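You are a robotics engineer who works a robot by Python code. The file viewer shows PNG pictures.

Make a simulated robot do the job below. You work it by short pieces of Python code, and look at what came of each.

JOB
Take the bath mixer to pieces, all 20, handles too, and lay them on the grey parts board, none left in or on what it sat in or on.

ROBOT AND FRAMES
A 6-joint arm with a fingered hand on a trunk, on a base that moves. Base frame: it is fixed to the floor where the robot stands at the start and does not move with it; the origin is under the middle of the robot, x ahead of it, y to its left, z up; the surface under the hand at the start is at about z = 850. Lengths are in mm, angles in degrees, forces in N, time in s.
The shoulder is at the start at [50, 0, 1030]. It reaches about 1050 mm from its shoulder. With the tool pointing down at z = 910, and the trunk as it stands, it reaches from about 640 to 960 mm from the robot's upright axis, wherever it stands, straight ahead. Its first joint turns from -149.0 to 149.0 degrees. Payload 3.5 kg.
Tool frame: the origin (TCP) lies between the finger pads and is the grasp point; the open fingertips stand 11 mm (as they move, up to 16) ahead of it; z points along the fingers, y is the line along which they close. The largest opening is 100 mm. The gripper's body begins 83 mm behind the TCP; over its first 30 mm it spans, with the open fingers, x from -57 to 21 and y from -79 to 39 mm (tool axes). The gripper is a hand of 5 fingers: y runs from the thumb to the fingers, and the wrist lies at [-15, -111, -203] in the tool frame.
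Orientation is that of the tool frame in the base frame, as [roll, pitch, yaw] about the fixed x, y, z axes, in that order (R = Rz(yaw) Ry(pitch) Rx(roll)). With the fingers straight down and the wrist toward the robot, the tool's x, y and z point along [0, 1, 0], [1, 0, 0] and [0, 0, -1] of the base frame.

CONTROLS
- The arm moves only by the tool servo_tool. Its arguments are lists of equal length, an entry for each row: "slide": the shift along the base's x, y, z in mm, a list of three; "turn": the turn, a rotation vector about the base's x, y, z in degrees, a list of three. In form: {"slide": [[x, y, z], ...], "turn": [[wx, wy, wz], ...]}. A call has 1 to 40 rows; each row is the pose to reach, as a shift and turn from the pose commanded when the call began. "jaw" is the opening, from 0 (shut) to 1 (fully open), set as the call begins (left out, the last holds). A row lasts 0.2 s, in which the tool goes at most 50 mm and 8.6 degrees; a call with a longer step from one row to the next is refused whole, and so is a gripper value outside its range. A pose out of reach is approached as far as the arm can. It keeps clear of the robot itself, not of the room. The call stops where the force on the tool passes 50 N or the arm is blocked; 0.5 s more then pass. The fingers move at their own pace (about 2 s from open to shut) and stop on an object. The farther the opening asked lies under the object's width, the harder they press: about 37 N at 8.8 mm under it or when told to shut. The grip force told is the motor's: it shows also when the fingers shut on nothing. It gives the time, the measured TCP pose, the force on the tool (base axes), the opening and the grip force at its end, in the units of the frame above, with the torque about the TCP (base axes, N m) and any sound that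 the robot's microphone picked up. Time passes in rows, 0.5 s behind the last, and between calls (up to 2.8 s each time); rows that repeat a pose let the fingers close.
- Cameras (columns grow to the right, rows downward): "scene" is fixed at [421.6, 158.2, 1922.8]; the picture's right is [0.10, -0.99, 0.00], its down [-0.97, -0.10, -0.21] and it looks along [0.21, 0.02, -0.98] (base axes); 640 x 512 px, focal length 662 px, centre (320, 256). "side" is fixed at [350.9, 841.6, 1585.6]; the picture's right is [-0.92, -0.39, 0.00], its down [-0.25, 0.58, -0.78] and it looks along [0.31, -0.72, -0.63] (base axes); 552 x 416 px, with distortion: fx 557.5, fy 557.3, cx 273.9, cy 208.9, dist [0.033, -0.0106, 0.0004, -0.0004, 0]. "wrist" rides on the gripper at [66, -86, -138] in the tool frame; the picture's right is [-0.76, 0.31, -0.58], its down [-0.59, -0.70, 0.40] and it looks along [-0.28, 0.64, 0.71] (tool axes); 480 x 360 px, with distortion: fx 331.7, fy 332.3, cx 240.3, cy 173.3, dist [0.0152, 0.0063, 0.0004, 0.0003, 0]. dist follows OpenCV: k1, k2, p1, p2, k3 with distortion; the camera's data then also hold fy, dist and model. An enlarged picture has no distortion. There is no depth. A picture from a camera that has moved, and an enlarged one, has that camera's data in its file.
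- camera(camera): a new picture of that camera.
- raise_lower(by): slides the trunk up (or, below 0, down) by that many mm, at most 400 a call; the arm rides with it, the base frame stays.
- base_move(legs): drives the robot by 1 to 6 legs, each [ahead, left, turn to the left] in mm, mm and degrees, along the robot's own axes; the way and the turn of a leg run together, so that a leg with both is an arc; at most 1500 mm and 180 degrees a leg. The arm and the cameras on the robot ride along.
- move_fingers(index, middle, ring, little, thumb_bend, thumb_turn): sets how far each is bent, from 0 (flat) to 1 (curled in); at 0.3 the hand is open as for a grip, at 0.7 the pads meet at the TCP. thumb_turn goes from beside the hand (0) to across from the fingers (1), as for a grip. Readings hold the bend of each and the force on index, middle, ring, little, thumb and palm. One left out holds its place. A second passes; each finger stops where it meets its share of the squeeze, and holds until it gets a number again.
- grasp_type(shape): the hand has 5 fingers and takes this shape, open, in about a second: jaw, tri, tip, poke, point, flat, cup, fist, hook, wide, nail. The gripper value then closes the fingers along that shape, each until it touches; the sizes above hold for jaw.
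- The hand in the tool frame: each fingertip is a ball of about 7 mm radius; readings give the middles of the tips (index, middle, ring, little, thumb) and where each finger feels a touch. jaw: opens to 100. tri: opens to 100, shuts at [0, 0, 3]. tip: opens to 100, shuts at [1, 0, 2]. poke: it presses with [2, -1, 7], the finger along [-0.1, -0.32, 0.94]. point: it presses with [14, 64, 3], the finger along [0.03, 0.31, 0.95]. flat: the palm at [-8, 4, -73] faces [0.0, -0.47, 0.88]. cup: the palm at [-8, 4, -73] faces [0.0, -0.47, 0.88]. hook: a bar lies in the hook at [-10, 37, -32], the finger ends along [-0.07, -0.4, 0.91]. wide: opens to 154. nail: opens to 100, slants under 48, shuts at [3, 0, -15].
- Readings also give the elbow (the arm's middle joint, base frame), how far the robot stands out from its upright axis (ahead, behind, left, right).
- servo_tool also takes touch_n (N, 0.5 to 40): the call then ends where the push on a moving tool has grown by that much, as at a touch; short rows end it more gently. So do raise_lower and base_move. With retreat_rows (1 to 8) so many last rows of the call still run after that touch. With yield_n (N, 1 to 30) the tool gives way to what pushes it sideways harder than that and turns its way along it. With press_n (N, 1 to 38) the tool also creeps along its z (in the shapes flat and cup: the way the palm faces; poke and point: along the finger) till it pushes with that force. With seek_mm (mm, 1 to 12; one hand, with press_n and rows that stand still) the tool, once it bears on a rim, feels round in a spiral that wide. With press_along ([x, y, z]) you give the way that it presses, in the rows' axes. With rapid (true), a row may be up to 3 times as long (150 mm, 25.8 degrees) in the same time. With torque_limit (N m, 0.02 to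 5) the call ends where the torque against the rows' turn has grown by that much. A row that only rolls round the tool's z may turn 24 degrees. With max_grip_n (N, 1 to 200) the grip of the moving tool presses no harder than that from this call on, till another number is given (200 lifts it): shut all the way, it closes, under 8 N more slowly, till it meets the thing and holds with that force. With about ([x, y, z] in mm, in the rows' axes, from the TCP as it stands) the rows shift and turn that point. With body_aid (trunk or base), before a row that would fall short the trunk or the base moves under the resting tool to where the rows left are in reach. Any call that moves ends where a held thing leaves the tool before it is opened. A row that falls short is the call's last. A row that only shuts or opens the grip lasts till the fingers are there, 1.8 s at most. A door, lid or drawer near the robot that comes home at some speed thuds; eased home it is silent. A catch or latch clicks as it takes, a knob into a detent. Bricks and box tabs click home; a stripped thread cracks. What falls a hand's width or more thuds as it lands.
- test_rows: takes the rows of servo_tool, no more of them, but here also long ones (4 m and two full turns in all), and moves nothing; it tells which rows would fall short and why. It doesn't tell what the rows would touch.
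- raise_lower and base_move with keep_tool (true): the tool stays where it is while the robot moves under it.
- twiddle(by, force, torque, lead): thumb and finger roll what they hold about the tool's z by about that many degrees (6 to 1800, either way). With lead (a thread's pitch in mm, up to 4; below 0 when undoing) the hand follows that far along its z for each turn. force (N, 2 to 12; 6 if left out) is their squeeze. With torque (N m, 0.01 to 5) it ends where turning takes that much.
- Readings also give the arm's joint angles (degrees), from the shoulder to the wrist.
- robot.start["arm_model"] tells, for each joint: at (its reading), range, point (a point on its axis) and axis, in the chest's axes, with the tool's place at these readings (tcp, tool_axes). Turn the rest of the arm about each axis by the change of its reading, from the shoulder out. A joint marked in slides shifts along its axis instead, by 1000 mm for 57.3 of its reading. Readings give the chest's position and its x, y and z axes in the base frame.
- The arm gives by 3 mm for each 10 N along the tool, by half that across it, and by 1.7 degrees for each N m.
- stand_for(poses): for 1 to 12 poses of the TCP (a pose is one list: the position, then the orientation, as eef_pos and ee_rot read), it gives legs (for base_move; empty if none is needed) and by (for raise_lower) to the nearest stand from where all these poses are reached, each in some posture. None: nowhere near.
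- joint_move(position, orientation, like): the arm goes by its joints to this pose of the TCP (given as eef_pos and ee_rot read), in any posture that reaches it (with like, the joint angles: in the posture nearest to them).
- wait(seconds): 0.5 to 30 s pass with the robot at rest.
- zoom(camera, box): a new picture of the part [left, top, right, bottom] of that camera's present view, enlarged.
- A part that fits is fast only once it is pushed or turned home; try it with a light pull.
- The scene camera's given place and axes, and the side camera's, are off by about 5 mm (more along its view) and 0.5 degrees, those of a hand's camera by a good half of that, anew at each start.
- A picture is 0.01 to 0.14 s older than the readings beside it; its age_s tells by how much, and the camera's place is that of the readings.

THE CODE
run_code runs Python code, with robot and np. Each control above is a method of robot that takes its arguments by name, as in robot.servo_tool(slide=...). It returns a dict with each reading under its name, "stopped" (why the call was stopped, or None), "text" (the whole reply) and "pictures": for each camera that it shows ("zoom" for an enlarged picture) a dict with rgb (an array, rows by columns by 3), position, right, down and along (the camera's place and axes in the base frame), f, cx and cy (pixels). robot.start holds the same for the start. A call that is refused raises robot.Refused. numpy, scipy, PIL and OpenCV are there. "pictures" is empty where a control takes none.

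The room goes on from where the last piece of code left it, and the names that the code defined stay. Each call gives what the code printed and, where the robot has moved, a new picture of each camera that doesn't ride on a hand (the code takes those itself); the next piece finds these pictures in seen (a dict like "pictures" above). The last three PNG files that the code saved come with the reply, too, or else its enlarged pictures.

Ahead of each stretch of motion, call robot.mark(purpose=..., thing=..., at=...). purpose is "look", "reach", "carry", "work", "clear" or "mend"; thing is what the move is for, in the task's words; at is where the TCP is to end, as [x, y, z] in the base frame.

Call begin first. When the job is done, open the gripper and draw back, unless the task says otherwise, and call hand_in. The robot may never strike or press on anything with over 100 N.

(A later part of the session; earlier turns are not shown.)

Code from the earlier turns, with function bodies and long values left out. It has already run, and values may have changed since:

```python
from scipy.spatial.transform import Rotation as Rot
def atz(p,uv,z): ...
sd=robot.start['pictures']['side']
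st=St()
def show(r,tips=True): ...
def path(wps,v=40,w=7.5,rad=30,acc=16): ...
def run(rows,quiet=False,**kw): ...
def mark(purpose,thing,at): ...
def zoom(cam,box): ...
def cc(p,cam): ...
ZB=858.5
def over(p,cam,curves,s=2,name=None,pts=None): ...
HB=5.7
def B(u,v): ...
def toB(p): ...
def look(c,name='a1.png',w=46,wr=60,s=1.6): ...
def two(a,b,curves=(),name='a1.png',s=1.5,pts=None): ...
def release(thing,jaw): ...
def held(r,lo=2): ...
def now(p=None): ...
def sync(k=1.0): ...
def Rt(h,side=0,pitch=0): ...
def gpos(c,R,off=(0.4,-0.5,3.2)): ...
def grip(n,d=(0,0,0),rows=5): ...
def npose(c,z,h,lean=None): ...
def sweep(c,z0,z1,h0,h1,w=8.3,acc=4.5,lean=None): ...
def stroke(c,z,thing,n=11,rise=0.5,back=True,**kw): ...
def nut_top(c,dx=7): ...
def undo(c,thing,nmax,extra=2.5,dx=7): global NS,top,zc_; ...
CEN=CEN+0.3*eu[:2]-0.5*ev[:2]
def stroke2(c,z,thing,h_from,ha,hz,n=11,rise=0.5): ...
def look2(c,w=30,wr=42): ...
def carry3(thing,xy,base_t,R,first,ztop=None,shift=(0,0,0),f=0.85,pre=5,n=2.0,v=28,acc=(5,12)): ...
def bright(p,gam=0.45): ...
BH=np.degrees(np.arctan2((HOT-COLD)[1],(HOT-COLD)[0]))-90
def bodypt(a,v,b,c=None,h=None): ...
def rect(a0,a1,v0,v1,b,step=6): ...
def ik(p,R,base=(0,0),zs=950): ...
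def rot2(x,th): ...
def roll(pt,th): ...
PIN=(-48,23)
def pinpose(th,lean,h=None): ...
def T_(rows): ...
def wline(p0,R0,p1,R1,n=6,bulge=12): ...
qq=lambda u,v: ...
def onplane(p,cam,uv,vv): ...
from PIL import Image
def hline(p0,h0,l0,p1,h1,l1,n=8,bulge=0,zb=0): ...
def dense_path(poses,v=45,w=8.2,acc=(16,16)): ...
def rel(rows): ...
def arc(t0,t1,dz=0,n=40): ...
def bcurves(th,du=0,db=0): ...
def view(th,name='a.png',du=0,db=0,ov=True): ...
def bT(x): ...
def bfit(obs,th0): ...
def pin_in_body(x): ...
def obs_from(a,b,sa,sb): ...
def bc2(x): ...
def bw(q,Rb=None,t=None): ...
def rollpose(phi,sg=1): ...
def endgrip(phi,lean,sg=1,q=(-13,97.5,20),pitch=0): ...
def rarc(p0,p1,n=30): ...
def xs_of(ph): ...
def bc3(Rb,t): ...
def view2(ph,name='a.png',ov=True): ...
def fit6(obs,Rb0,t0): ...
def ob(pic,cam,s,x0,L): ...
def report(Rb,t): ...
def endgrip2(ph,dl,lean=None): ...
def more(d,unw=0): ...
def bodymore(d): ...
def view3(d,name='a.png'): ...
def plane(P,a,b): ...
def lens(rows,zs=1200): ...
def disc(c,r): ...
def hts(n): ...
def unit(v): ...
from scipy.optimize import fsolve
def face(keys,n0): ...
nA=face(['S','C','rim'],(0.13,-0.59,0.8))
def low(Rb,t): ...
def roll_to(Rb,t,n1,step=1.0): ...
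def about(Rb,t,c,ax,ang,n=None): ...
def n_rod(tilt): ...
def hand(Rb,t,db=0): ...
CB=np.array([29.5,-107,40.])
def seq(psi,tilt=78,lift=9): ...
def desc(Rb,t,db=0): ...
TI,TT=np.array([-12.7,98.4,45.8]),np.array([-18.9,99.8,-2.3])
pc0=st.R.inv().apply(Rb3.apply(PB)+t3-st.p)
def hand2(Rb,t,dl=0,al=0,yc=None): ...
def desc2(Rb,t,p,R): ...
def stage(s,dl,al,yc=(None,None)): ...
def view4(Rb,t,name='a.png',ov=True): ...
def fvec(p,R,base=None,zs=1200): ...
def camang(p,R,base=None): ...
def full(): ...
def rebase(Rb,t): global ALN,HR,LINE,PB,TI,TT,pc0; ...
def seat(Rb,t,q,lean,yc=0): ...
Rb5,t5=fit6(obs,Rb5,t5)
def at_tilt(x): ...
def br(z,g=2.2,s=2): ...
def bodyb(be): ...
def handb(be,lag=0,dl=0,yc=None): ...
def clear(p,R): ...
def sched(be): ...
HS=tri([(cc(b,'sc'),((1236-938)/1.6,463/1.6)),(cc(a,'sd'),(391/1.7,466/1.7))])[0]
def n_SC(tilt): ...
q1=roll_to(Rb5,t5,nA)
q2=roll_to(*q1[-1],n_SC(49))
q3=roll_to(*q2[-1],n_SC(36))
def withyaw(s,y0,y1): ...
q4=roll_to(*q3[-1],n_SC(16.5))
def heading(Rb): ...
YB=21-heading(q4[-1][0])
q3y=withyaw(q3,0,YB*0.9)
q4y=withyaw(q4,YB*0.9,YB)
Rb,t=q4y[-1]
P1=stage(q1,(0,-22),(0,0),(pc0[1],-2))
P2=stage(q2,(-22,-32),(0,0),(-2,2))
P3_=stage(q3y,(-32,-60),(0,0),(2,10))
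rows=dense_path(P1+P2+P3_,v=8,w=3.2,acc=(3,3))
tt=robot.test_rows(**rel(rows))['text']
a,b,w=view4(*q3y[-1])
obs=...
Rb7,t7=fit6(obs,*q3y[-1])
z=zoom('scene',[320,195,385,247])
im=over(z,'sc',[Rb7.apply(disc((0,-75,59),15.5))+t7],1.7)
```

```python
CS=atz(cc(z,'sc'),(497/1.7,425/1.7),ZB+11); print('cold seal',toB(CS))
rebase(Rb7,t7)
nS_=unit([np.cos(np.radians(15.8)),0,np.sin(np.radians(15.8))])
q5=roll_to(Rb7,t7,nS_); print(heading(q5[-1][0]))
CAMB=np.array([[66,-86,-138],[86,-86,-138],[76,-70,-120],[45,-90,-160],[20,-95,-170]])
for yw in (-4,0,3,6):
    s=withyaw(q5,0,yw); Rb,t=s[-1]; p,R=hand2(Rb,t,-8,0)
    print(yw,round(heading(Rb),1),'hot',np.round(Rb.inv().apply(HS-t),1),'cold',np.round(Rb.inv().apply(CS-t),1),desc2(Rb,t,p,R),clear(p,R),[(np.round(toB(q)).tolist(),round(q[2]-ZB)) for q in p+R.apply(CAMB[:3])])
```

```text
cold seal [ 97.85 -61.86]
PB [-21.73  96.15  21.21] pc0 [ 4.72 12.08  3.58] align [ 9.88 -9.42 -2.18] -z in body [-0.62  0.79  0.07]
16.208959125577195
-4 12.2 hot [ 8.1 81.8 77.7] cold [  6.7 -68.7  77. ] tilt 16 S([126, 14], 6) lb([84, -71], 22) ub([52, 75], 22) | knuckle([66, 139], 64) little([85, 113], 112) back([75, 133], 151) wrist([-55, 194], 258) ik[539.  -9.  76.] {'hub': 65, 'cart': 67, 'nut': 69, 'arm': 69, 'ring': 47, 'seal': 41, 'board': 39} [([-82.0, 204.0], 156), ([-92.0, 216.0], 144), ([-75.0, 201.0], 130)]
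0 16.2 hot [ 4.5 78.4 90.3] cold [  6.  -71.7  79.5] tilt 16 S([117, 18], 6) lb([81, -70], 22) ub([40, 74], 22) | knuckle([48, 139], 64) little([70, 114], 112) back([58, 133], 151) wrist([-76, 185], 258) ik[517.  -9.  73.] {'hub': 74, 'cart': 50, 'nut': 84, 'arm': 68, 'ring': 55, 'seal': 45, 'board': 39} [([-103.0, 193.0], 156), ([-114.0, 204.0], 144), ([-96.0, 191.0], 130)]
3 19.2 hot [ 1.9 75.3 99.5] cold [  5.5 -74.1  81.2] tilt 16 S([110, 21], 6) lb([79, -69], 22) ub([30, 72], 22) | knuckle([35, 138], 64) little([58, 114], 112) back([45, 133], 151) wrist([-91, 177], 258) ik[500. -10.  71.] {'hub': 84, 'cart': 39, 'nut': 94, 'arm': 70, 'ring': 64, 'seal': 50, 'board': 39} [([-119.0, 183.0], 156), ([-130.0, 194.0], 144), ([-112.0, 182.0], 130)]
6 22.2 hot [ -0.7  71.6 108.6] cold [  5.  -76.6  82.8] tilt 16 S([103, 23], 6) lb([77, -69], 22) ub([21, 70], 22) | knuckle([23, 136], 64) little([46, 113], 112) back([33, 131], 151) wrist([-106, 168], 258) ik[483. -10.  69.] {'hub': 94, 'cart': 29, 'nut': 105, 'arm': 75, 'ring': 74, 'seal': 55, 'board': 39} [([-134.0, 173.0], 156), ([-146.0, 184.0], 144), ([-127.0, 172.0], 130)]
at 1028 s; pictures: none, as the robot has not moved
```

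```python
poses=stage(q5,(0,-4),(0,0.15))
rows=dense_path(poses,v=7,w=3,acc=(3,1.2)); print(len(rows),lens(rows))
tt=robot.test_rows(**rel(rows))['text']; print(tt.split('\n')[0])
if tt.startswith('every row'):
    mark('carry','mixer body',rows[-1][0])
    r=run(rows+[rows[-1]]*2)
    a,b,w=view4(*q5[-1])
```

```text
12 L 521..552 j6 max 83
every row is in reach
t 1030.9 pos [598.4, 269.7, 921.5] rot [-145.6, 41.0, 139.6] F [-2.8, 5.9, -6.5] M [0.11, -0.32, -0.02] open 34.5 grip 37.0 stop None
   ff [25.9, 0.0, 0.0, 0.0, 24.2, 0.0] tips [[0.2, 31.3, 4.3], [-7.8, -14.3, -49.0], [-23.1, -18.9, -55.2], [-32.4, -16.6, -62.0], [4.0, -17.4, 1.5]]
   | mean force: [-3.04, 6.69, -6.57]
   | touch: [[0.3, 27.7, 4.2], -, -, -, [2.7, -12.8, 1.2]]
   | joints allow a turn about the tool's z of: [90.0, -60.0]
at 1031 s; pictures: scene, side, a.png, b.png
```

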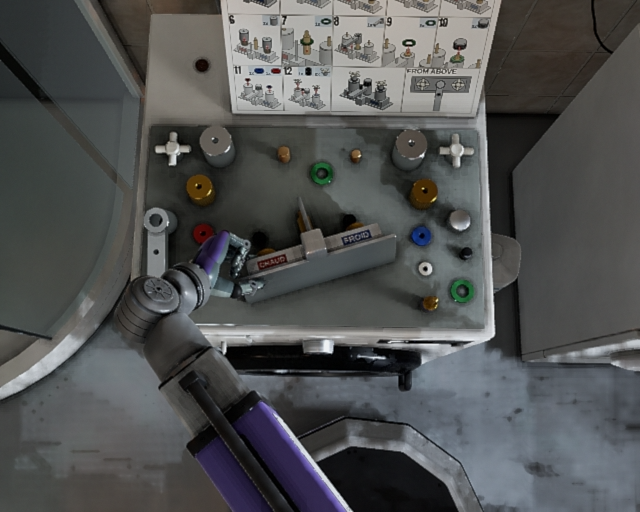

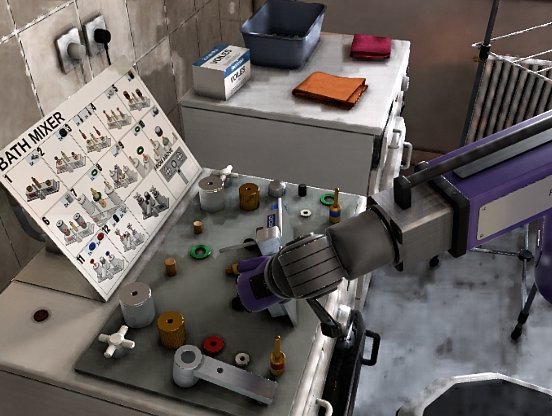

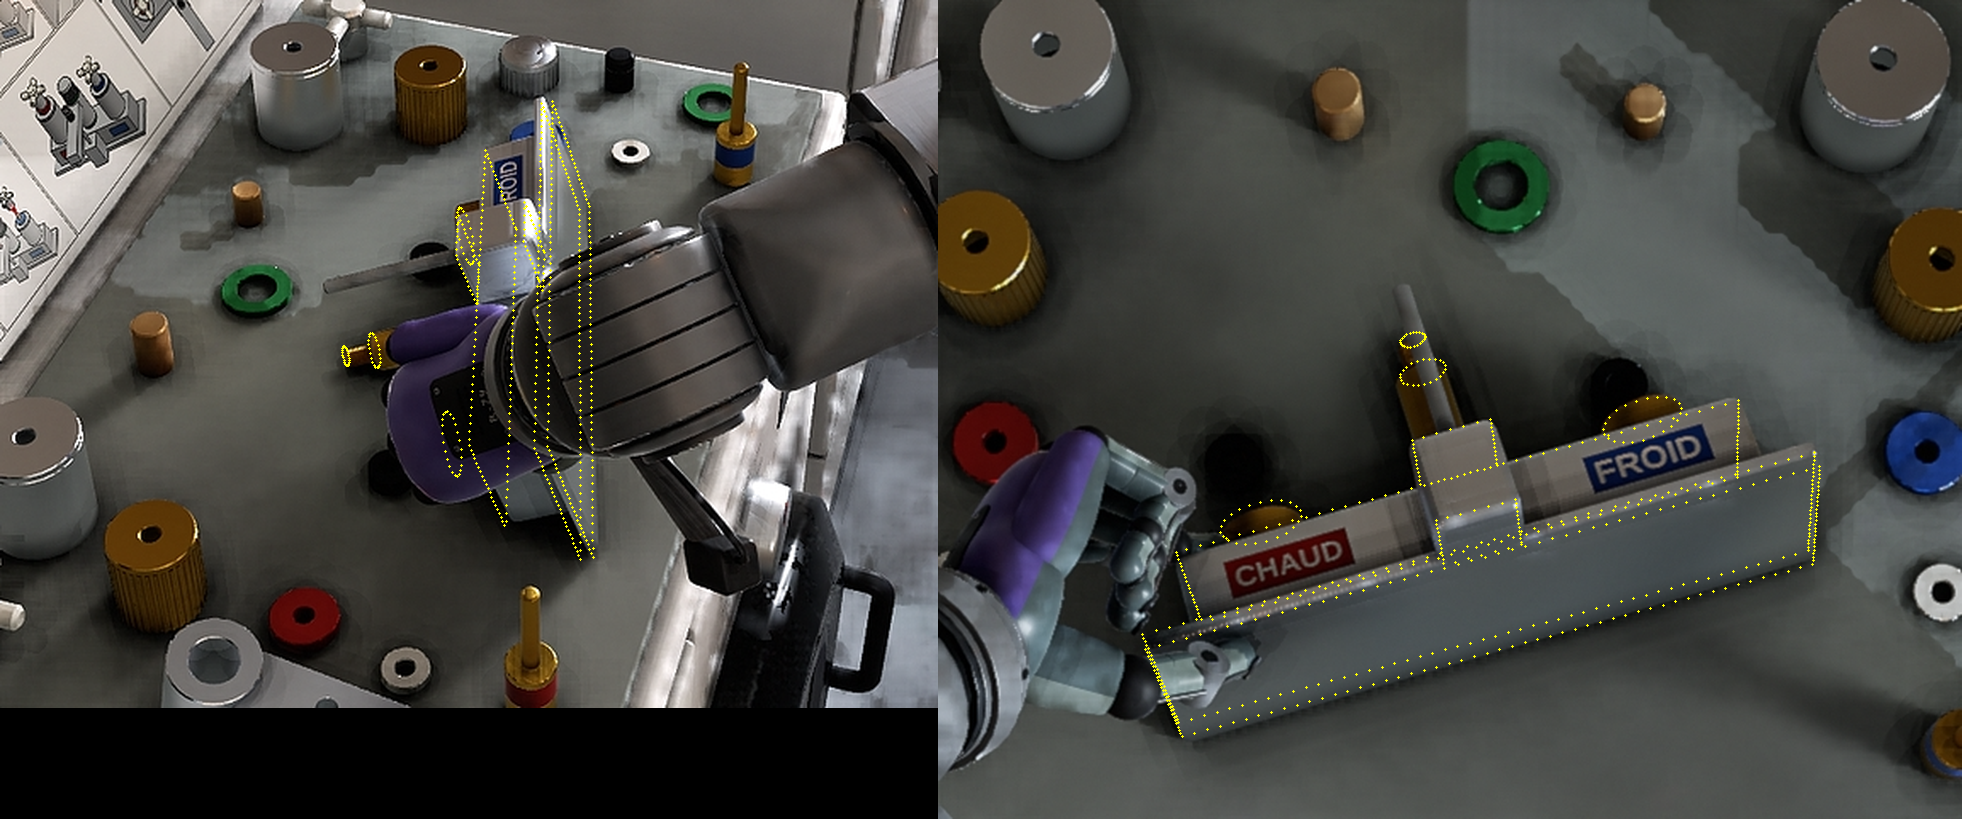

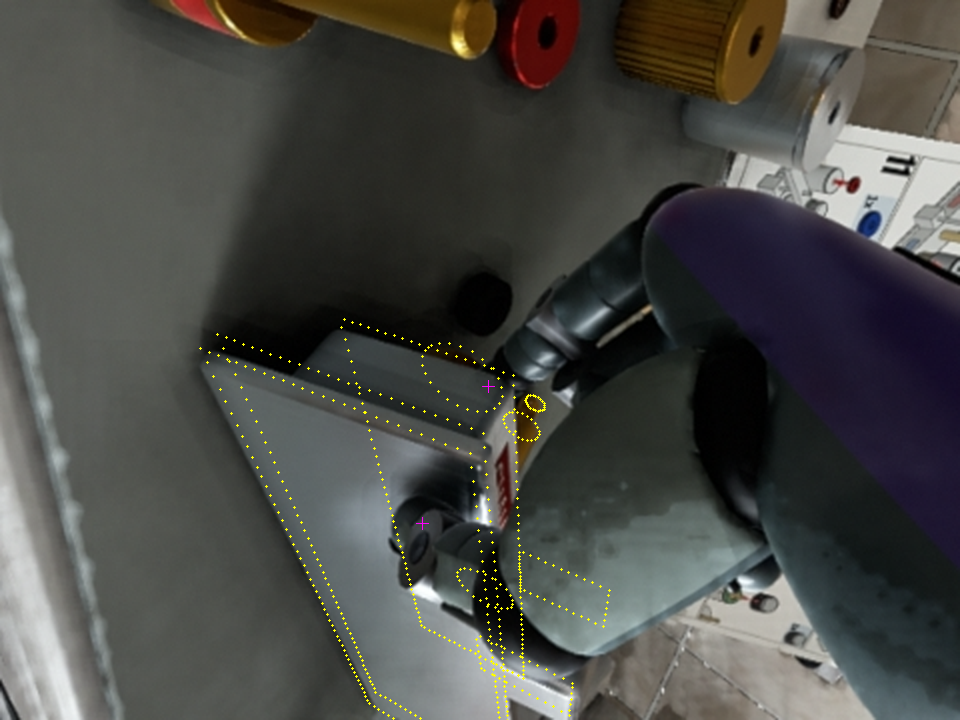

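```python
r=run([(st.p+np.array([-0.5,1.2,-1.5]),st.R),(st.p+np.array([-0.8,2.0,-2.5]),st.R)],quiet=True); show(r)
r=release('mixer body',0.62); show(r)
p=st.p-st.R.apply([0,0,1])*52+[0,0,22]
mark('clear','mixer body',p)
r=run(path([(st.p-st.R.apply([0,0,1])*25,None),(p,None)],v=25,rad=15))
a,b,w=view4(*q5[-1])
```

```text
t 1031.7 pos [597.8, 270.4, 919.6] rot [-145.8, 41.4, 139.5] F [-1.2, 2.0, 0.0] M [0.05, -0.38, -0.08] open 33.9 grip 37.1 stop None
   ff [24.9, 0.0, 0.0, 0.0, 24.8, 0.0] tips [[-1.9, 30.0, 4.8], [-7.8, -14.3, -49.0], [-23.1, -18.9, -55.2], [-32.4, -16.6, -62.0], [1.5, -17.5, 1.0]]
   | touch: [[-0.1, 26.8, 4.2], -, -, -, [2.4, -13.3, 0.8]]
   | joints allow a turn about the tool's z of: [90.0, -60.0]
t 1033.8 pos [597.6, 269.5, 919.5] rot [-144.9, 40.9, 140.0] F [0.7, -0.4, 0.0] M [-0.02, 0.05, 0.0] open 62.6 grip 0.1 stop None
   ff [0.1, 0.0, 0.0, 0.0, 0.0, 0.1] tips [[-0.2, 38.8, 4.4], [-8.9, -11.7, -33.4], [-24.7, -17.3, -41.6], [-33.0, -16.3, -48.3], [-0.7, -38.7, 2.1]]
   | mean force: [-0.1, 0.76, -0.2]
   | joints allow a turn about the tool's z of: [90.0, -60.0]
t 1035.1 pos [595.3, 309.1, 973.4] rot [-144.9, 40.9, 140.0] F [0.4, 0.6, -0.7] M [0.03, 0.02, -0.01] open 62.3 grip 0.0 stop None
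   ff [0.0, 0.0, 0.0, 0.0, 0.1, 0.0] tips [[-0.2, 38.8, 4.4], [-8.9, -11.7, -33.4], [-24.7, -17.3, -41.6], [-33.0, -16.3, -48.3], [-0.7, -38.7, 2.1]]
   | joints allow a turn about the tool's z of: [80.0, -50.0]
at 1035 s; pictures: scene, side, a.png, b.png
```

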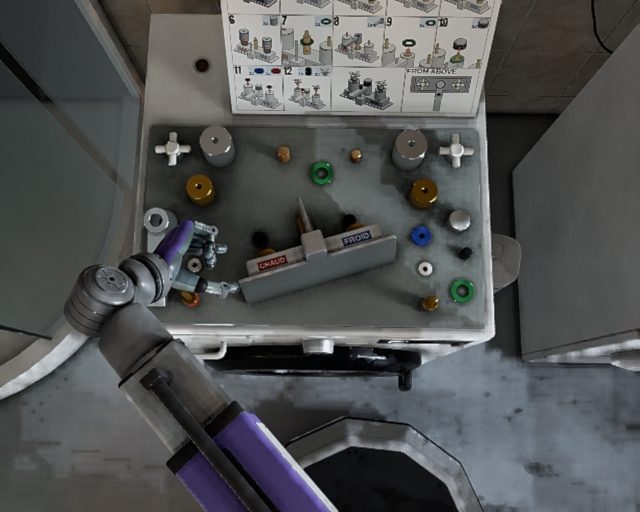

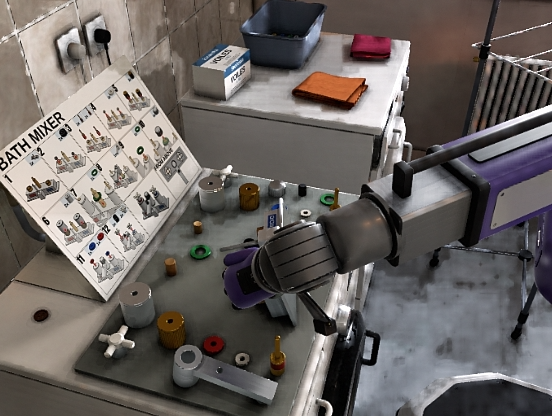

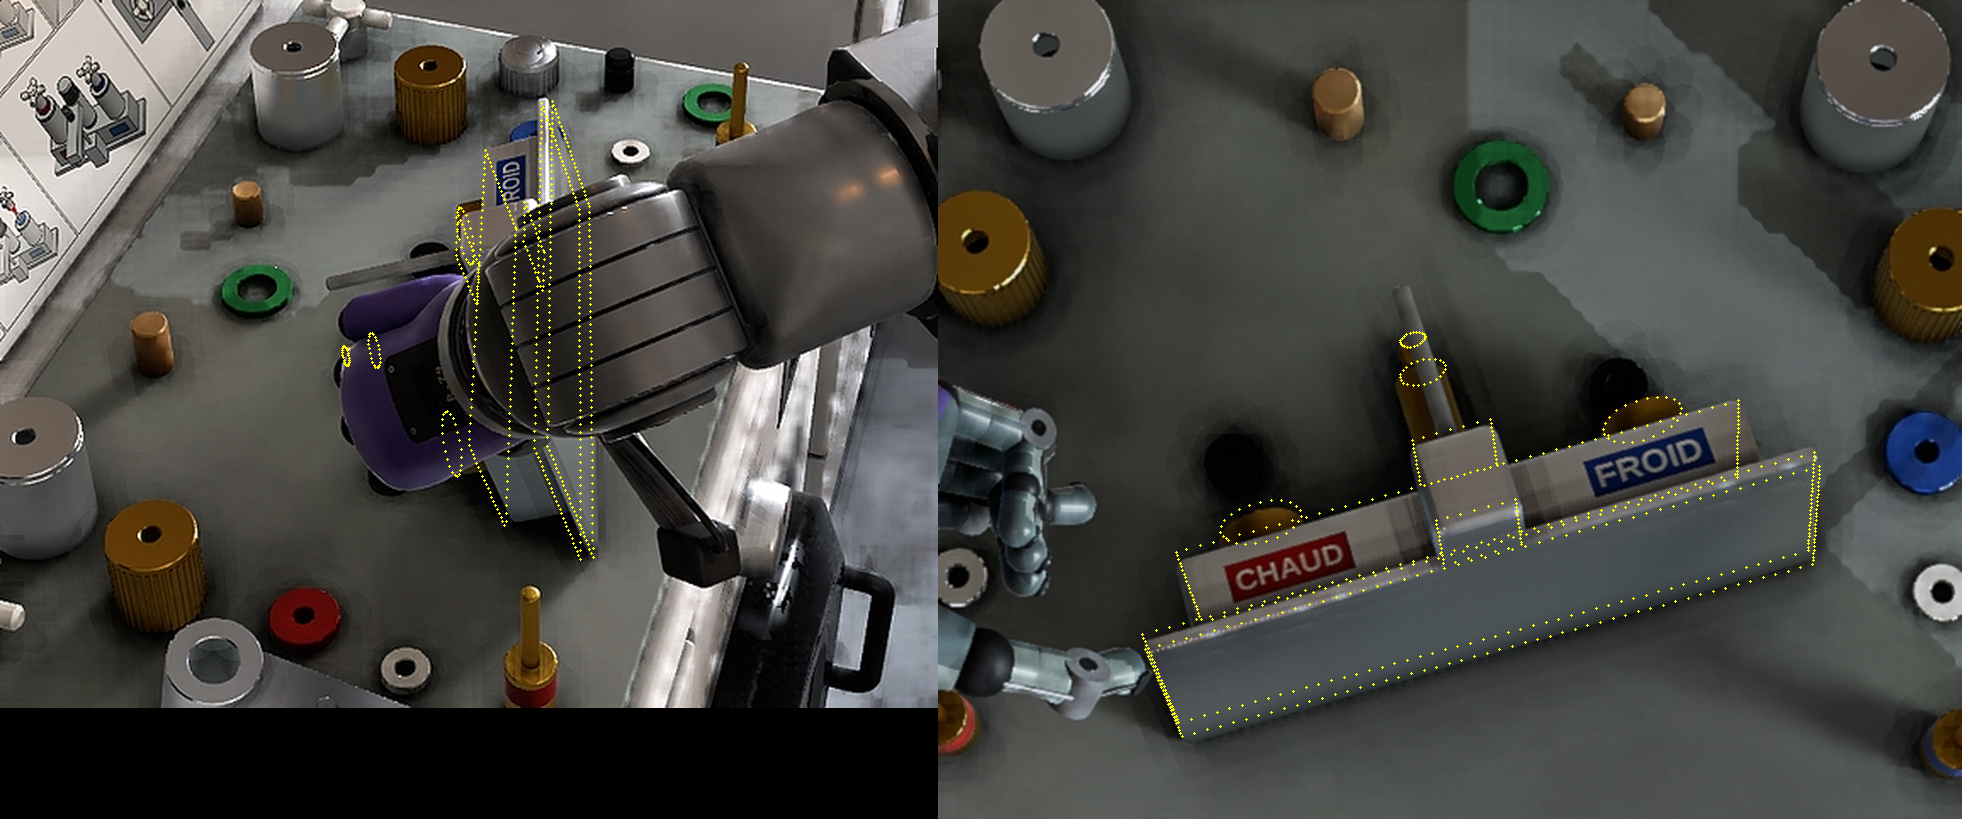

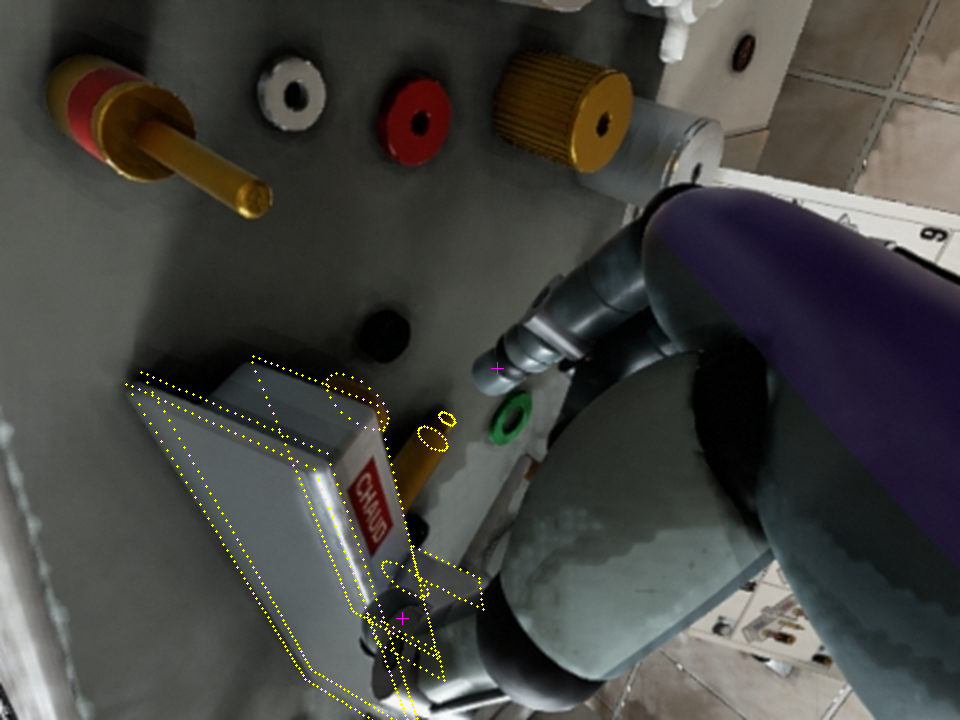

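```python
obs=ob(b,'sc',1.6,938,[((-39,-125,3),(1814,452)),((39,-125,2),(1814,563)),((39,125,2),(1184,738)),((-39,125,3),(1145,646)),((-50,0,112),(1402,291)),((-64,-14.5,40),(1493,425)),((-64,14.5,40),(1413,446)),((-29.5,-107,40),(1738,401)),((-29.5,107,40),(1176,560))])+ob(a,'sd',1.7,0,[((39,125,3),(592,549)),((29.5,107,40),(509,518)),((-50,0,112),(328,284)),((-39,-125,3),(543,99))])+ob(w,'w',2,0,[((39,125,3),(133,393)),((-39,125,3),(322,468)),((29.5,107,40),(247,364))])
Rb8,t8=fit6(obs,*q5[-1]); report(Rb8,t8); YW=heading(Rb8)+HB-BH; print('yaw',YW)
o=roll((0,0),105.8); hh=np.radians(BH+YW); C8=t8[:2]-o[0]*np.array([np.cos(hh),np.sin(hh)]); print('upright centre if not pushed',toB(C8),t8[2]-ZB,o)
for uv in [(517,337),(433,264)]: print('rack foot',atz(cc(sd,'sd'),uv,0))
def bpose(th,c,h):
    o=roll((0,0),th); return Rot.from_euler('z',h,degrees=True)*Rot.from_euler('y',th,degrees=True),bodypt(o[0],0,o[1],c,h)
def pin2(th,lean,c,h):
    a_,b_=roll(PIN,th); R=Rt(h-90,lean); return gpos(bodypt(a_,0,b_,c,h),R,(0.3,0,3)),R
for th,ln in [(105.8,-12),(80,8),(60,10),(45,8),(30,4),(17,13)]:
    p,R=pin2(th,ln,C8,BH+YW); print(th,ln,np.round(toB(p)),[np.round(ik(p,R,(bx,2),1200)[[0,2]]).tolist() for bx in (86,0,-35)])
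```

```text
[ 1.7  1.2 -0.2 -1.6 -0.3  0.1  0.2 -0.3  0.7 -0.7 -0.8 -2.6 -0.3 -2.3  0.2 -1.   0.2 -1.5  1.   1.7  1.6  3.1  0.6 -0.3  1.2 -0.5 -1.3 -1.5  0.3  2.6 -0.2
 -0.5]
tilt 16.7 up in body [-0.96  0.   -0.29]
   S [114.9  18.9] 7.2
   C [  64.6 -108.2] 1.5
   platecorner [  36.  -135.6] 2.1
   lowboss [ 80.8 -69.9] 24.4
   upboss [37.3 73.7] 25.0
   com [25.2 -8.4] 39.0
   rod [121.4  20.7] 57.4
  tips in body [array([-70.8, 135.3,  51.2]), array([-84.9, 133.4, -25. ])] world [(array([ 32., 135.]), 95), (array([-33., 113.]), 131)]
yaw 16.72904934535303
upright centre if not pushed [-42.06 -28.85] 41.6515147759834 [49.15 38.81]
rack foot [  71.9 -641.5    0. ]
rack foot [ 409.4  -894.73    0.  ]
Traceback (most recent call last):
  File "code145", line 10, in <module>
    p,R=pin2(th,ln,C8,BH+YW); print(th,ln,np.round(toB(p)),[np.round(ik(p,R,(bx,2),1200)[[0,2]]).tolist() for bx in (86,0,-35)])
                                                                     ~~~~~~~~~~~~~~~~~~~^^^^^^^
TypeError: tuple indices must be integers or slices, not list
at 1035 s; pictures: none, as the robot has not moved
```

```python
H8=BH+YW
def upstate(th):
    f=np.clip((17-th)/(17-5),0,1); f=f*f*(3-2*f)
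    return C8+(CEN[:2]+np.array([2,-4])-C8)*f,H8+(BH-H8)*f
LT=[0,17,30,60,80,105.8]; LL=[30,14,8,10,8,-14]
for th in (105.8,80,60,45,30,22,17,14,11,8,5,0):
    p,R=pin2(th,np.interp(th,LT,LL),*upstate(th)); print(th,np.round(toB(p)),round(p[2]-ZB),[np.round(np.array(ik(p,R,(bx,2),1200))[[0,2]]).tolist() for bx in (86,0,-35)],int(camang(p,R,(-35,2))))
```

```text
105.8 [39. -4.] 82 [[580.0, 100.0], [656.0, 99.0], [688.0, 98.0]] 130
80 [  1. -16.] 92 [[463.0, 83.0], [539.0, 81.0], [571.0, 81.0]] 150
60 [-29. -25.] 89 [[426.0, 81.0], [502.0, 79.0], [533.0, 78.0]] 152
45 [-49. -31.] 80 [[410.0, 81.0], [485.0, 79.0], [516.0, 78.0]] 152
30 [-67. -36.] 66 [[398.0, 80.0], [472.0, 78.0], [503.0, 78.0]] 153
22 [-75. -39.] 56 [[380.0, 76.0], [454.0, 74.0], [485.0, 74.0]] 157
17 [-79. -40.] 50 [[371.0, 73.0], [444.0, 71.0], [474.0, 71.0]] 159
14 [-75. -35.] 46 [[374.0, 72.0], [447.0, 71.0], [477.0, 70.0]] 159
11 [-63. -23.] 42 [[396.0, 75.0], [467.0, 73.0], [497.0, 73.0]] 153
8 [-51. -11.] 37 [[420.0, 78.0], [489.0, 76.0], [519.0, 75.0]] 146
5 [-46.  -5.] 33 [[428.0, 78.0], [497.0, 76.0], [526.0, 76.0]] 143
0 [-48.  -5.] 25 [[420.0, 75.0], [487.0, 73.0], [515.0, 72.0]] 142
at 1035 s; pictures: none, as the robot has not moved
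```

```python
LT=[0,17,30,60,80,105.8]; LL=[27,9,6,10,8,-14]
gB,RB=pin2(105.8,-14,C8,H8); zB=RB.apply([0,0,1])
mark('reach','mixer body',gB)
r=robot.base_move(legs=[[-122,0,0]],keep_tool=True); st.last=r; show(r,False); print(r['robot x, y, heading'] if 'robot x, y, heading' in r else [l for l in r['text'].split('\n') if l.startswith('robot')])
BASE=(-36,2); print(now()[0],st.p); sync()
rows=path([(gB-zB*52+[0,0,4],RB),(gB-zB*26,RB)],v=36,w=7.5,rad=[18]); print(len(rows),lens(rows))
for p,R in rows: print(np.round(toB(p)),round(p[2]-ZB),round(min((p+R.apply([0,s_*36,3]))[2] for s_ in (1,-1))-ZB),end='; ')
tt=robot.test_rows(**rel(rows))['text']; print(tt.split('\n')[0])
if tt.startswith('every row') and not r['stopped']:
    r=run(rows,jaw=0.45)
    a,b=look(Rb8.apply([-48,0,23])+t8,w=50,wr=70); two(a,b,bc3(Rb8,t8),'a.png'); print(now()[0],st.p)
```

```text
t 1038.2 pos [595.8, 308.6, 973.2] rot [-144.9, 40.9, 140.0] F [0.3, -0.1, -0.7] M [-0.01, -0.02, 0.0] open 62.3 grip 0.1 stop None
[-38.3, -1.4, 0.0]
[594.5  310.24 972.52] [593.76 310.27 974.37]
17 L 635..698 j6 max 101
[ -0. 123.] 114 97; [  2. 116.] 116 100; [  6. 108.] 117 103; [ 9. 99.] 119 106; [13. 90.] 120 109; [17. 82.] 122 113; [20. 73.] 123 116; [24. 64.] 125 118; [28. 55.] 126 121; [31. 47.] 128 124; [35. 38.] 129 126; [39. 29.] 131 128; [42. 20.] 132 130; [46. 12.] 134 131; [50.  3.] 135 132; [47. -2.] 116 113; [45. -2.] 107 104; every row is in reach
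t 1041.9 pos [655.0, 188.2, 965.4] rot [-179.7, 14.0, 22.2] F [-0.7, 0.3, -0.6] M [-0.01, -0.01, 0.0] open 50.7 grip 0.0 stop None
   ff [0.0, 0.0, 0.0, 0.1, 0.0, 0.0] tips [[-0.3, 29.1, 4.0], [-8.5, -12.2, -32.2], [-24.2, -16.4, -41.0], [-33.0, -16.3, -48.3], [-0.6, -30.5, 3.3]]
   | joints allow a turn about the tool's z of: [20.0, -140.0]
[655.31 187.05 966.66] [653.41 188.06 965.44]
at 1042 s; pictures: scene, side, a.png
```

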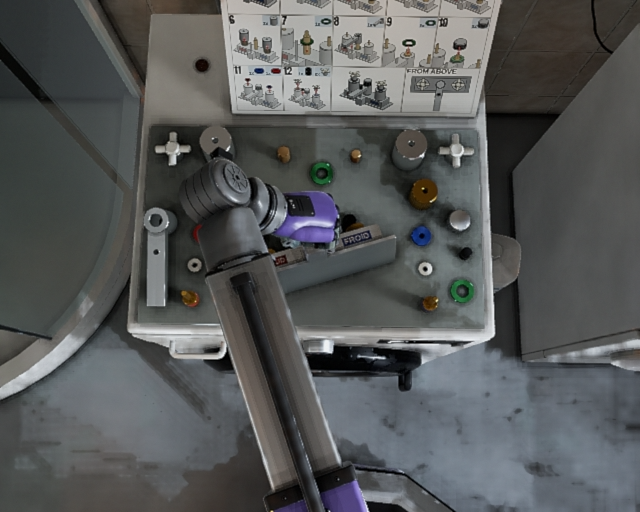

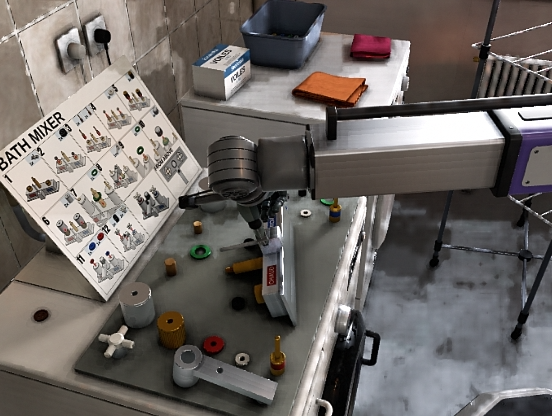

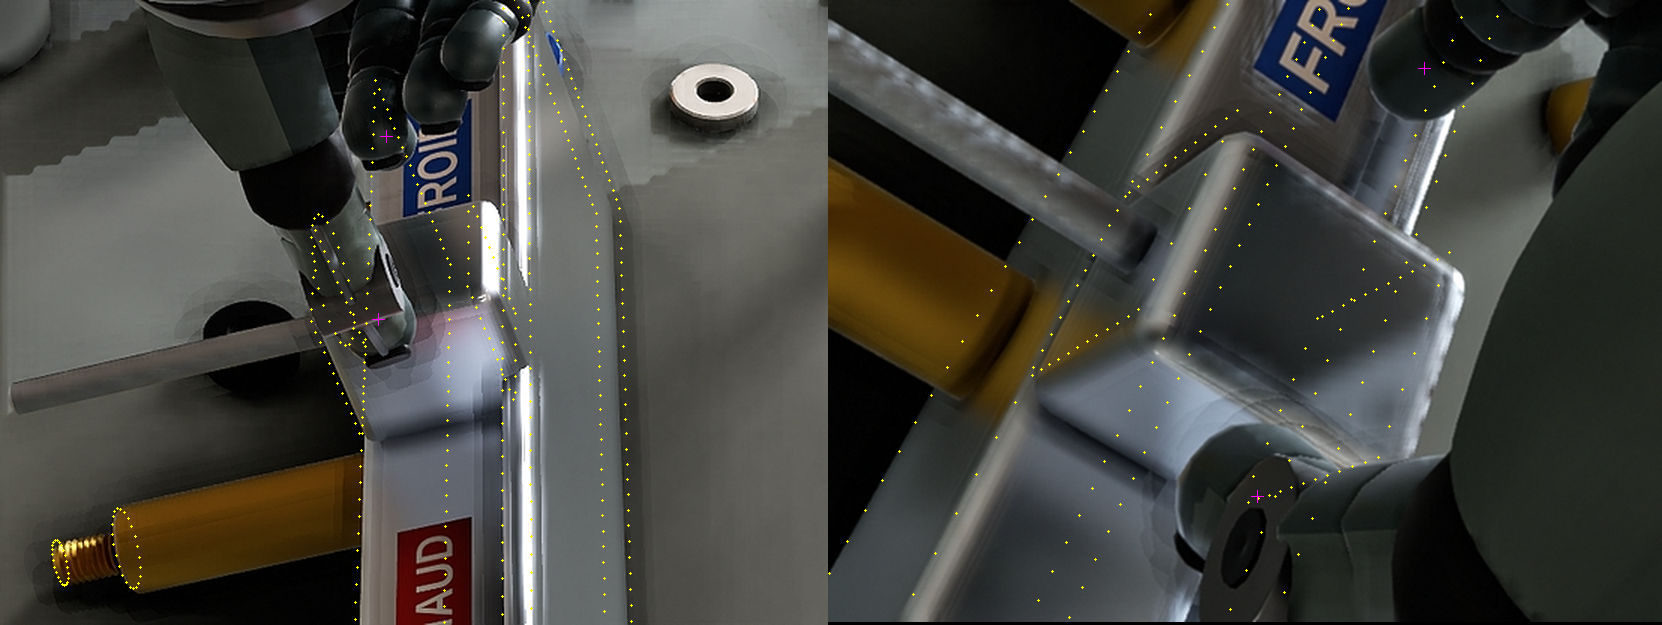

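```python
sync(0.7)
r=run(path([(gB,RB)],v=13,acc=7),quiet=True); show(r)
ok=not r['stopped'] and np.linalg.norm(r['contact_force'])<4
if ok:
    r=grip(36); ok=held(r,20)
if ok:
    poses=[pin2(th,np.interp(th,LT,LL),*upstate(th)) for th in np.linspace(105.8,17,60)[1:]]
    rows=dense_path(poses,v=9,w=5,acc=(3,3)); print(len(rows),lens(rows))
    tt=robot.test_rows(**rel(rows))['text']; print(tt.split('\n')[0])
    if tt.startswith('every row'):
        mark('carry','mixer body',pin2(0,27,*upstate(0))[0])
        r=run(rows)
        a,b,w=view4(*bpose(17,*upstate(17)))
```

```text
t 1043.1 pos [647.1, 187.9, 938.5] rot [-179.7, 14.1, 22.3] F [-0.1, 0.0, 0.1] M [-0.03, 0.01, 0.0] open 50.7 grip 0.0 stop None
   ff [0.1, 0.0, 0.0, 0.0, 0.0, 0.0] tips [[-0.3, 29.1, 4.0], [-8.5, -12.2, -32.2], [-24.2, -16.4, -41.0], [-33.0, -16.3, -48.3], [-0.6, -30.5, 3.3]]
   | joints allow a turn about the tool's z of: [20.0, -140.0]
t 1045.6 pos [646.2, 189.2, 939.1] rot [-179.5, 14.2, 22.5] F [-2.9, 6.3, 0.2] M [0.1, 0.02, -0.09] open 25.8 grip 36.0 stop None
   ff [28.3, 0.0, 0.0, 0.0, 35.2, 0.0] tips [[0.6, 23.1, 3.8], [-8.0, -16.4, -46.9], [-23.5, -19.2, -53.7], [-32.6, -16.7, -61.8], [0.3, -16.7, 3.1]]
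   | mean force: [-1.41, 2.54, 0.05]
   | touch: [[1.8, 20.3, 4.2], -, -, -, [0.8, -12.7, 2.2]]
   | joints allow a turn about the tool's z of: [20.0, -140.0]
19 L 491..684 j6 max 97
every row is in reach
t 1049.7 pos [531.8, 140.4, 904.2] rot [-179.4, -8.9, 22.3] F [-6.5, 3.7, -11.8] M [0.02, -0.11, -0.04] open 25.2 grip 36.1 stop None
   ff [27.0, 0.0, 0.0, 0.0, 33.1, 0.0] tips [[0.6, 23.1, 3.8], [-8.4, -14.8, -48.9], [-23.2, -20.6, -54.2], [-31.7, -17.8, -63.1], [-1.3, -17.5, 3.0]]
   | touch: [[0.9, 19.2, 4.8], -, -, -, [-0.5, -13.5, 3.0]]
   | joints allow a turn about the tool's z of: [80.0, 0.0]
at 1050 s; pictures: scene, side, a.png, b.png
```

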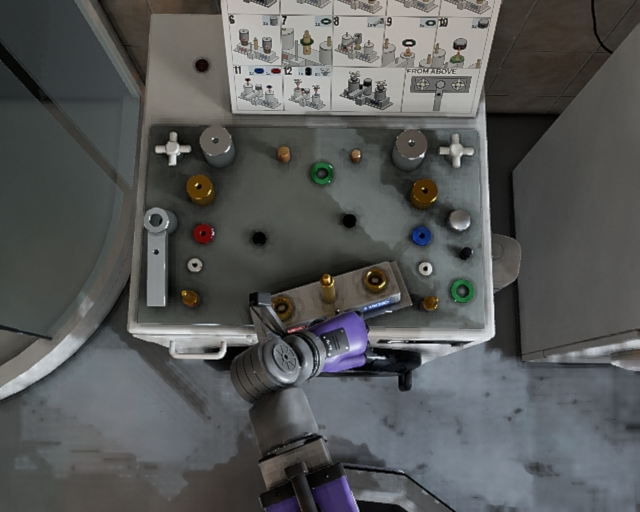

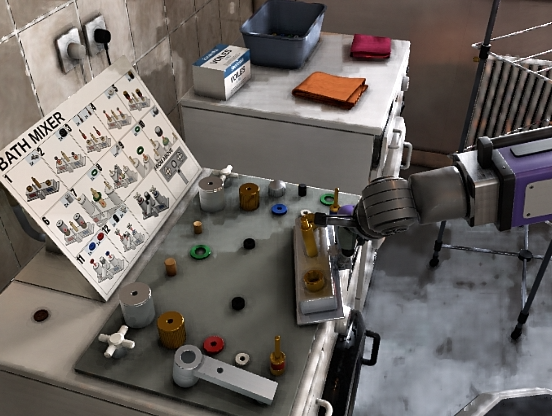

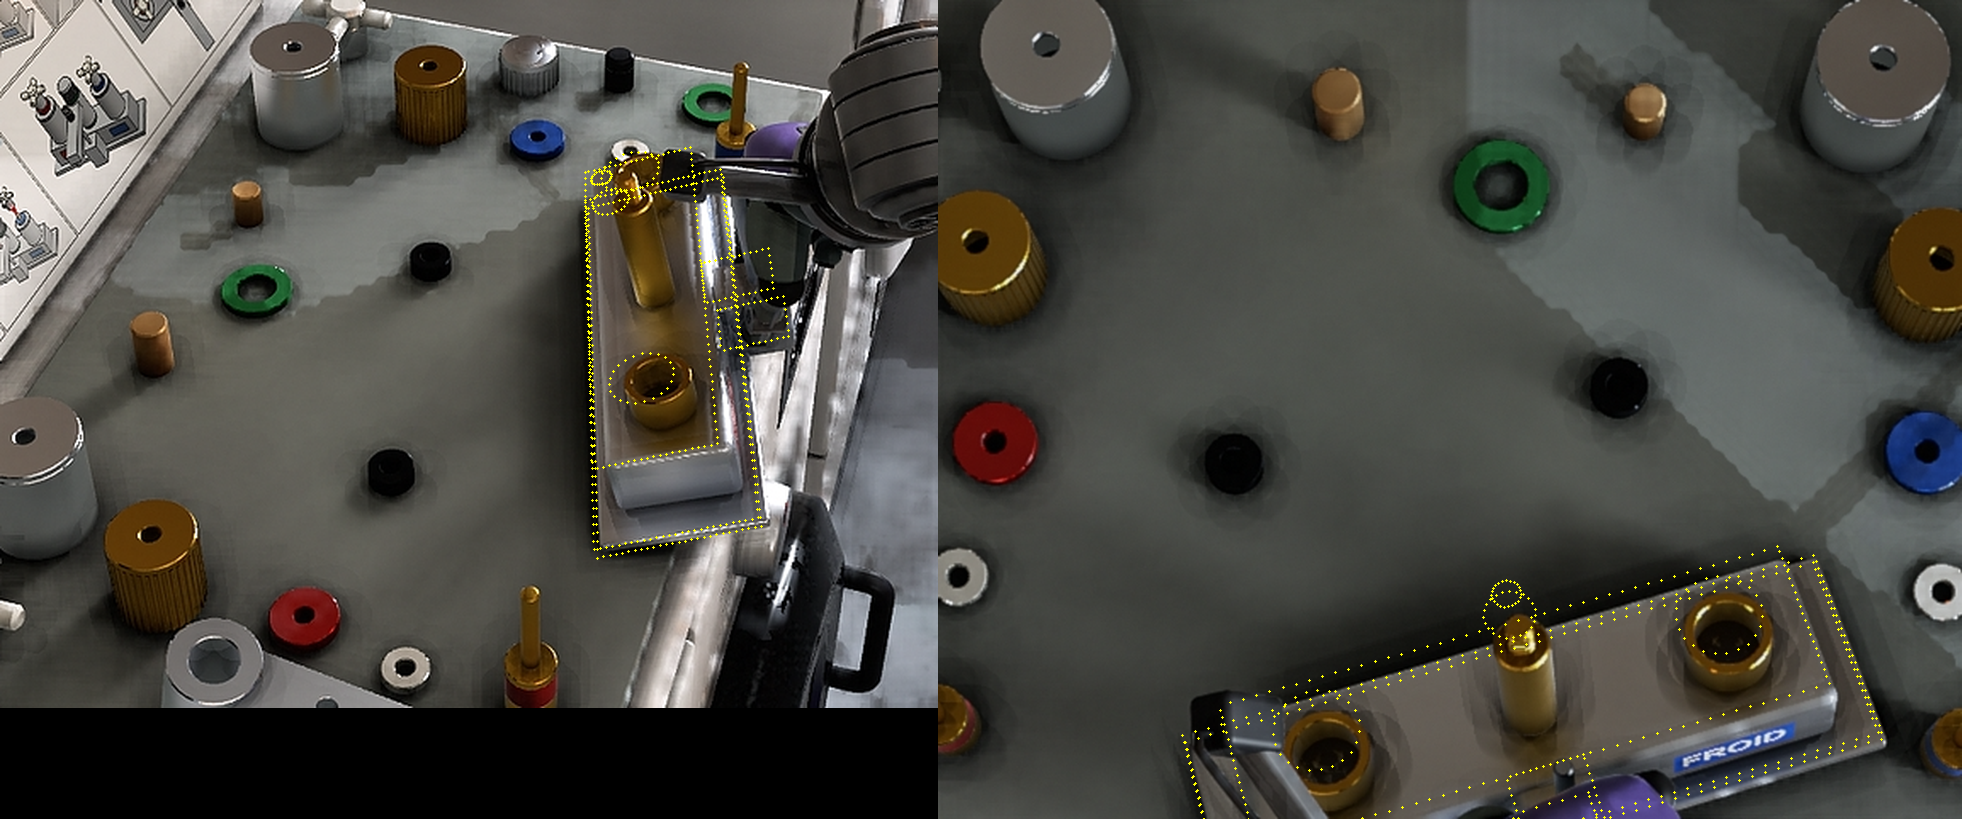

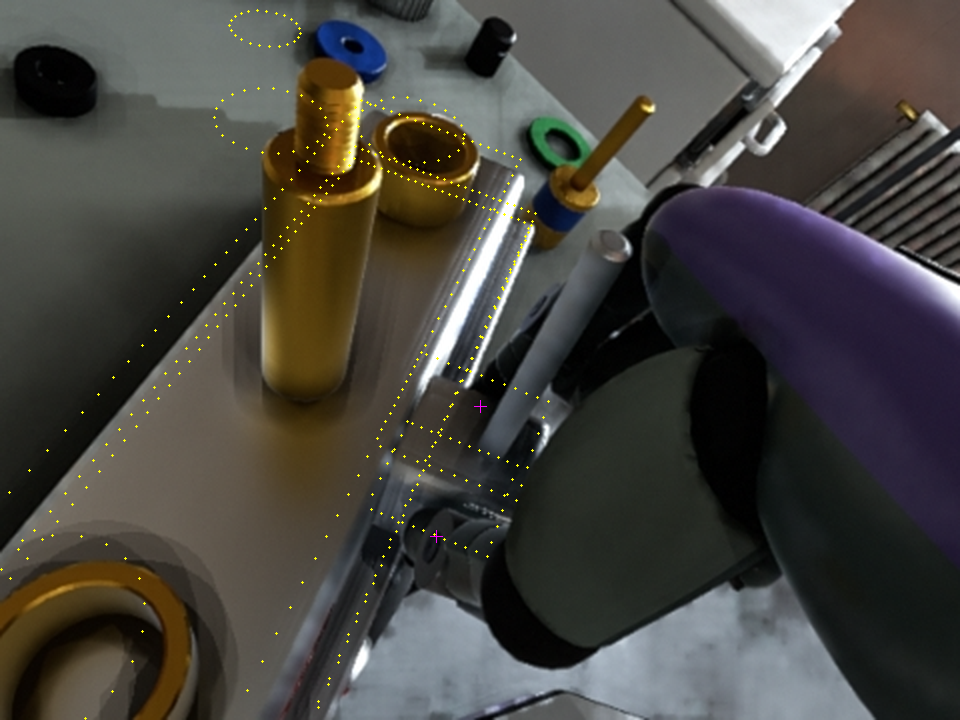

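```python
obs=ob(b,'sc',1.6,938,[((0,0,120),(1521,632)),((0,-75,59),(1728,634)),((0,75,59),(1327,750)),((-39,-125,4),(1886,742)),((-50,0,112),(1563,768))])+ob(a,'sd',1.7,0,[((0,75,59),(657,379)),((0,0,120),(626,172)),((39,125,4),(604,545)),((-39,125,4),(767,523))])+ob(w,'w',2,0,[((0,0,120),(331,73)),((-50,0,112),(610,247)),((0,-75,59),(425,146))])
Rb9,t9=fit6(obs,*bpose(11,*upstate(17))); e9=Rb9.as_euler('ZYX',degrees=True); print(e9); rebase(Rb9,t9); print(TI,TT)
th9,h9=e9[1],e9[0]; o=roll((0,0),th9); c9=t9[:2]-o[0]*np.array([np.cos(np.radians(h9)),np.sin(np.radians(h9))]); print(toB(c9))
dz9=t9[2]-bpose(th9,c9,h9)[1][2]
goal=CEN[:2]+np.array([2.5,-3])
def push(f):
    s=f*f*(3-2*f); th=np.interp(f,[0,.8,1],[th9,8,5]); Rb,t=bpose(th,c9+(goal-c9)*s,h9+(BH-1-h9)*s); t=t+[0,0,dz9]
    return hand2(Rb,t,np.interp(f,[0,.5,1],[0,5,6]),0)
def lower(th):
    Rb,t=bpose(th,goal,BH-1); return hand2(Rb,t+[0,0,dz9],6,0)
print('rel angle',np.degrees(np.arctan2(*((bpose(5,goal,BH-1)[0].inv()*push(1)[1]).apply([0,0,-1])[[0,2]]))))
poses=[push(f) for f in np.linspace(0,1,30)[1:]]
rows=dense_path(poses,v=6,w=2.5,acc=(3,3)); print(len(rows),lens(rows))
tt=robot.test_rows(**rel(rows))['text']; print(tt.split('\n')[0])
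```

```text
[-0.2 -2.4 -0.1 -0.8 -0.3 -0.  -0.3  0.2  0.5 -0.3  0.1 -0.2 -0.   2.6 -1.3  2.9  0.6  1.6  2.   0.5  0.2 -1.8  1.2 -0.5]
[23.06 12.41  0.24]
PB [-45.58   1.31  25.7 ] pc0 [-2.57  0.37  6.94] align [-1.64 -0.07  0.03] -z in body [-0.37  0.01  0.93]
[-44.73 -19.    25.5 ] [-46.44  21.62  25.9 ]
[-43.25 -30.52]
rel angle -15.420350618571238
12 L 494..577 j6 max 89
every row is in reach
at 1050 s; pictures: scene, side
```

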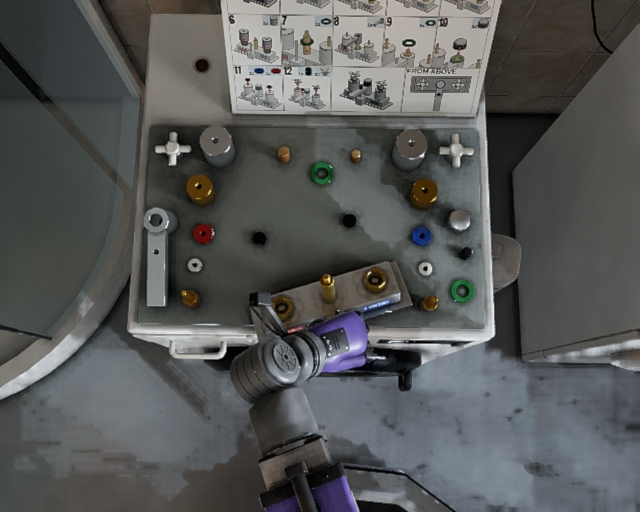

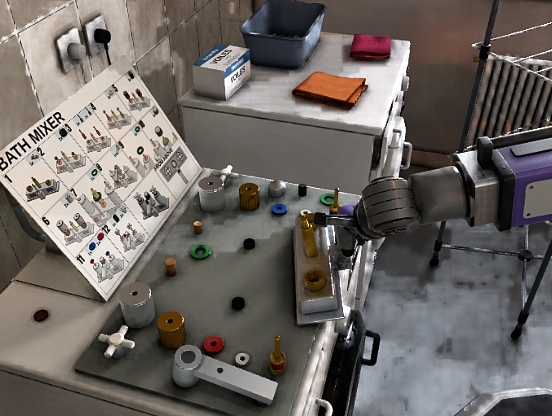

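```python
goal=B(2,-21)[:2]
def push(f):
    s=f*f*(3-2*f); th=np.interp(f,[0,.8,1],[th9,9,7]); Rb,t=bpose(th,c9+(goal-c9)*s,h9+(BH-2-h9)*s); t=t+[0,0,dz9]
    return hand2(Rb,t,np.interp(f,[0,.6,1],[0,-5,-6]),0)
def lower(th):
    Rb,t=bpose(th,goal,BH-2); return hand2(Rb,t+[0,0,dz9],-6,0)
ra=np.degrees(np.arctan2(*((bpose(7,goal,BH-2)[0].inv()*push(1)[1]).apply([0,0,-1])[[0,2]]))); print('rel angle',ra)
poses=[push(f) for f in np.linspace(0,1,30)[1:]]
rows=dense_path(poses,v=6,w=2.3,acc=(3,3)); print(len(rows),lens(rows))
tt=robot.test_rows(**rel(rows))['text']; print(tt.split('\n')[0])
if tt.startswith('every row') and ra<-24:
    mark('carry','mixer body',lower(0)[0])
    r=run(rows)
    a,b,w=view4(*bpose(7,goal,BH-2))
```

```text
rel angle -27.40767378334193
12 L 490..544 j6 max 81
every row is in reach
t 1053.1 pos [552.1, 154.4, 909.9] rot [-179.4, -19.1, 1.3] F [-14.1, -7.9, -5.4] M [0.27, 0.0, -0.17] open 25.2 grip 36.7 stop stopped in row 12: the force on the tool passed its limit at 51 N (the readings are from after the stop); the commanded pose is now the measured one
   ff [31.8, 0.1, 0.0, 0.0, 29.2, 0.0] tips [[1.2, 30.2, 2.7], [-8.4, -14.8, -48.9], [-23.2, -20.6, -54.2], [-31.7, -17.8, -63.1], [-19.3, -4.7, -3.4]]
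   | touch: [[-0.2, 25.8, 2.9], -, -, -, [-19.0, -0.5, -3.5]]
   | joints allow a turn about the tool's z of: [60.0, -30.0]
   | stops so far: 1, the hardest at 51 N
   | stopped in row 12: the force on the tool passed its limit at 51 N (the readings are from after the stop); the commanded pose is now the measured one
at 1053 s; hardest force stop 51 N; pictures: scene, side, a.png, b.png
```

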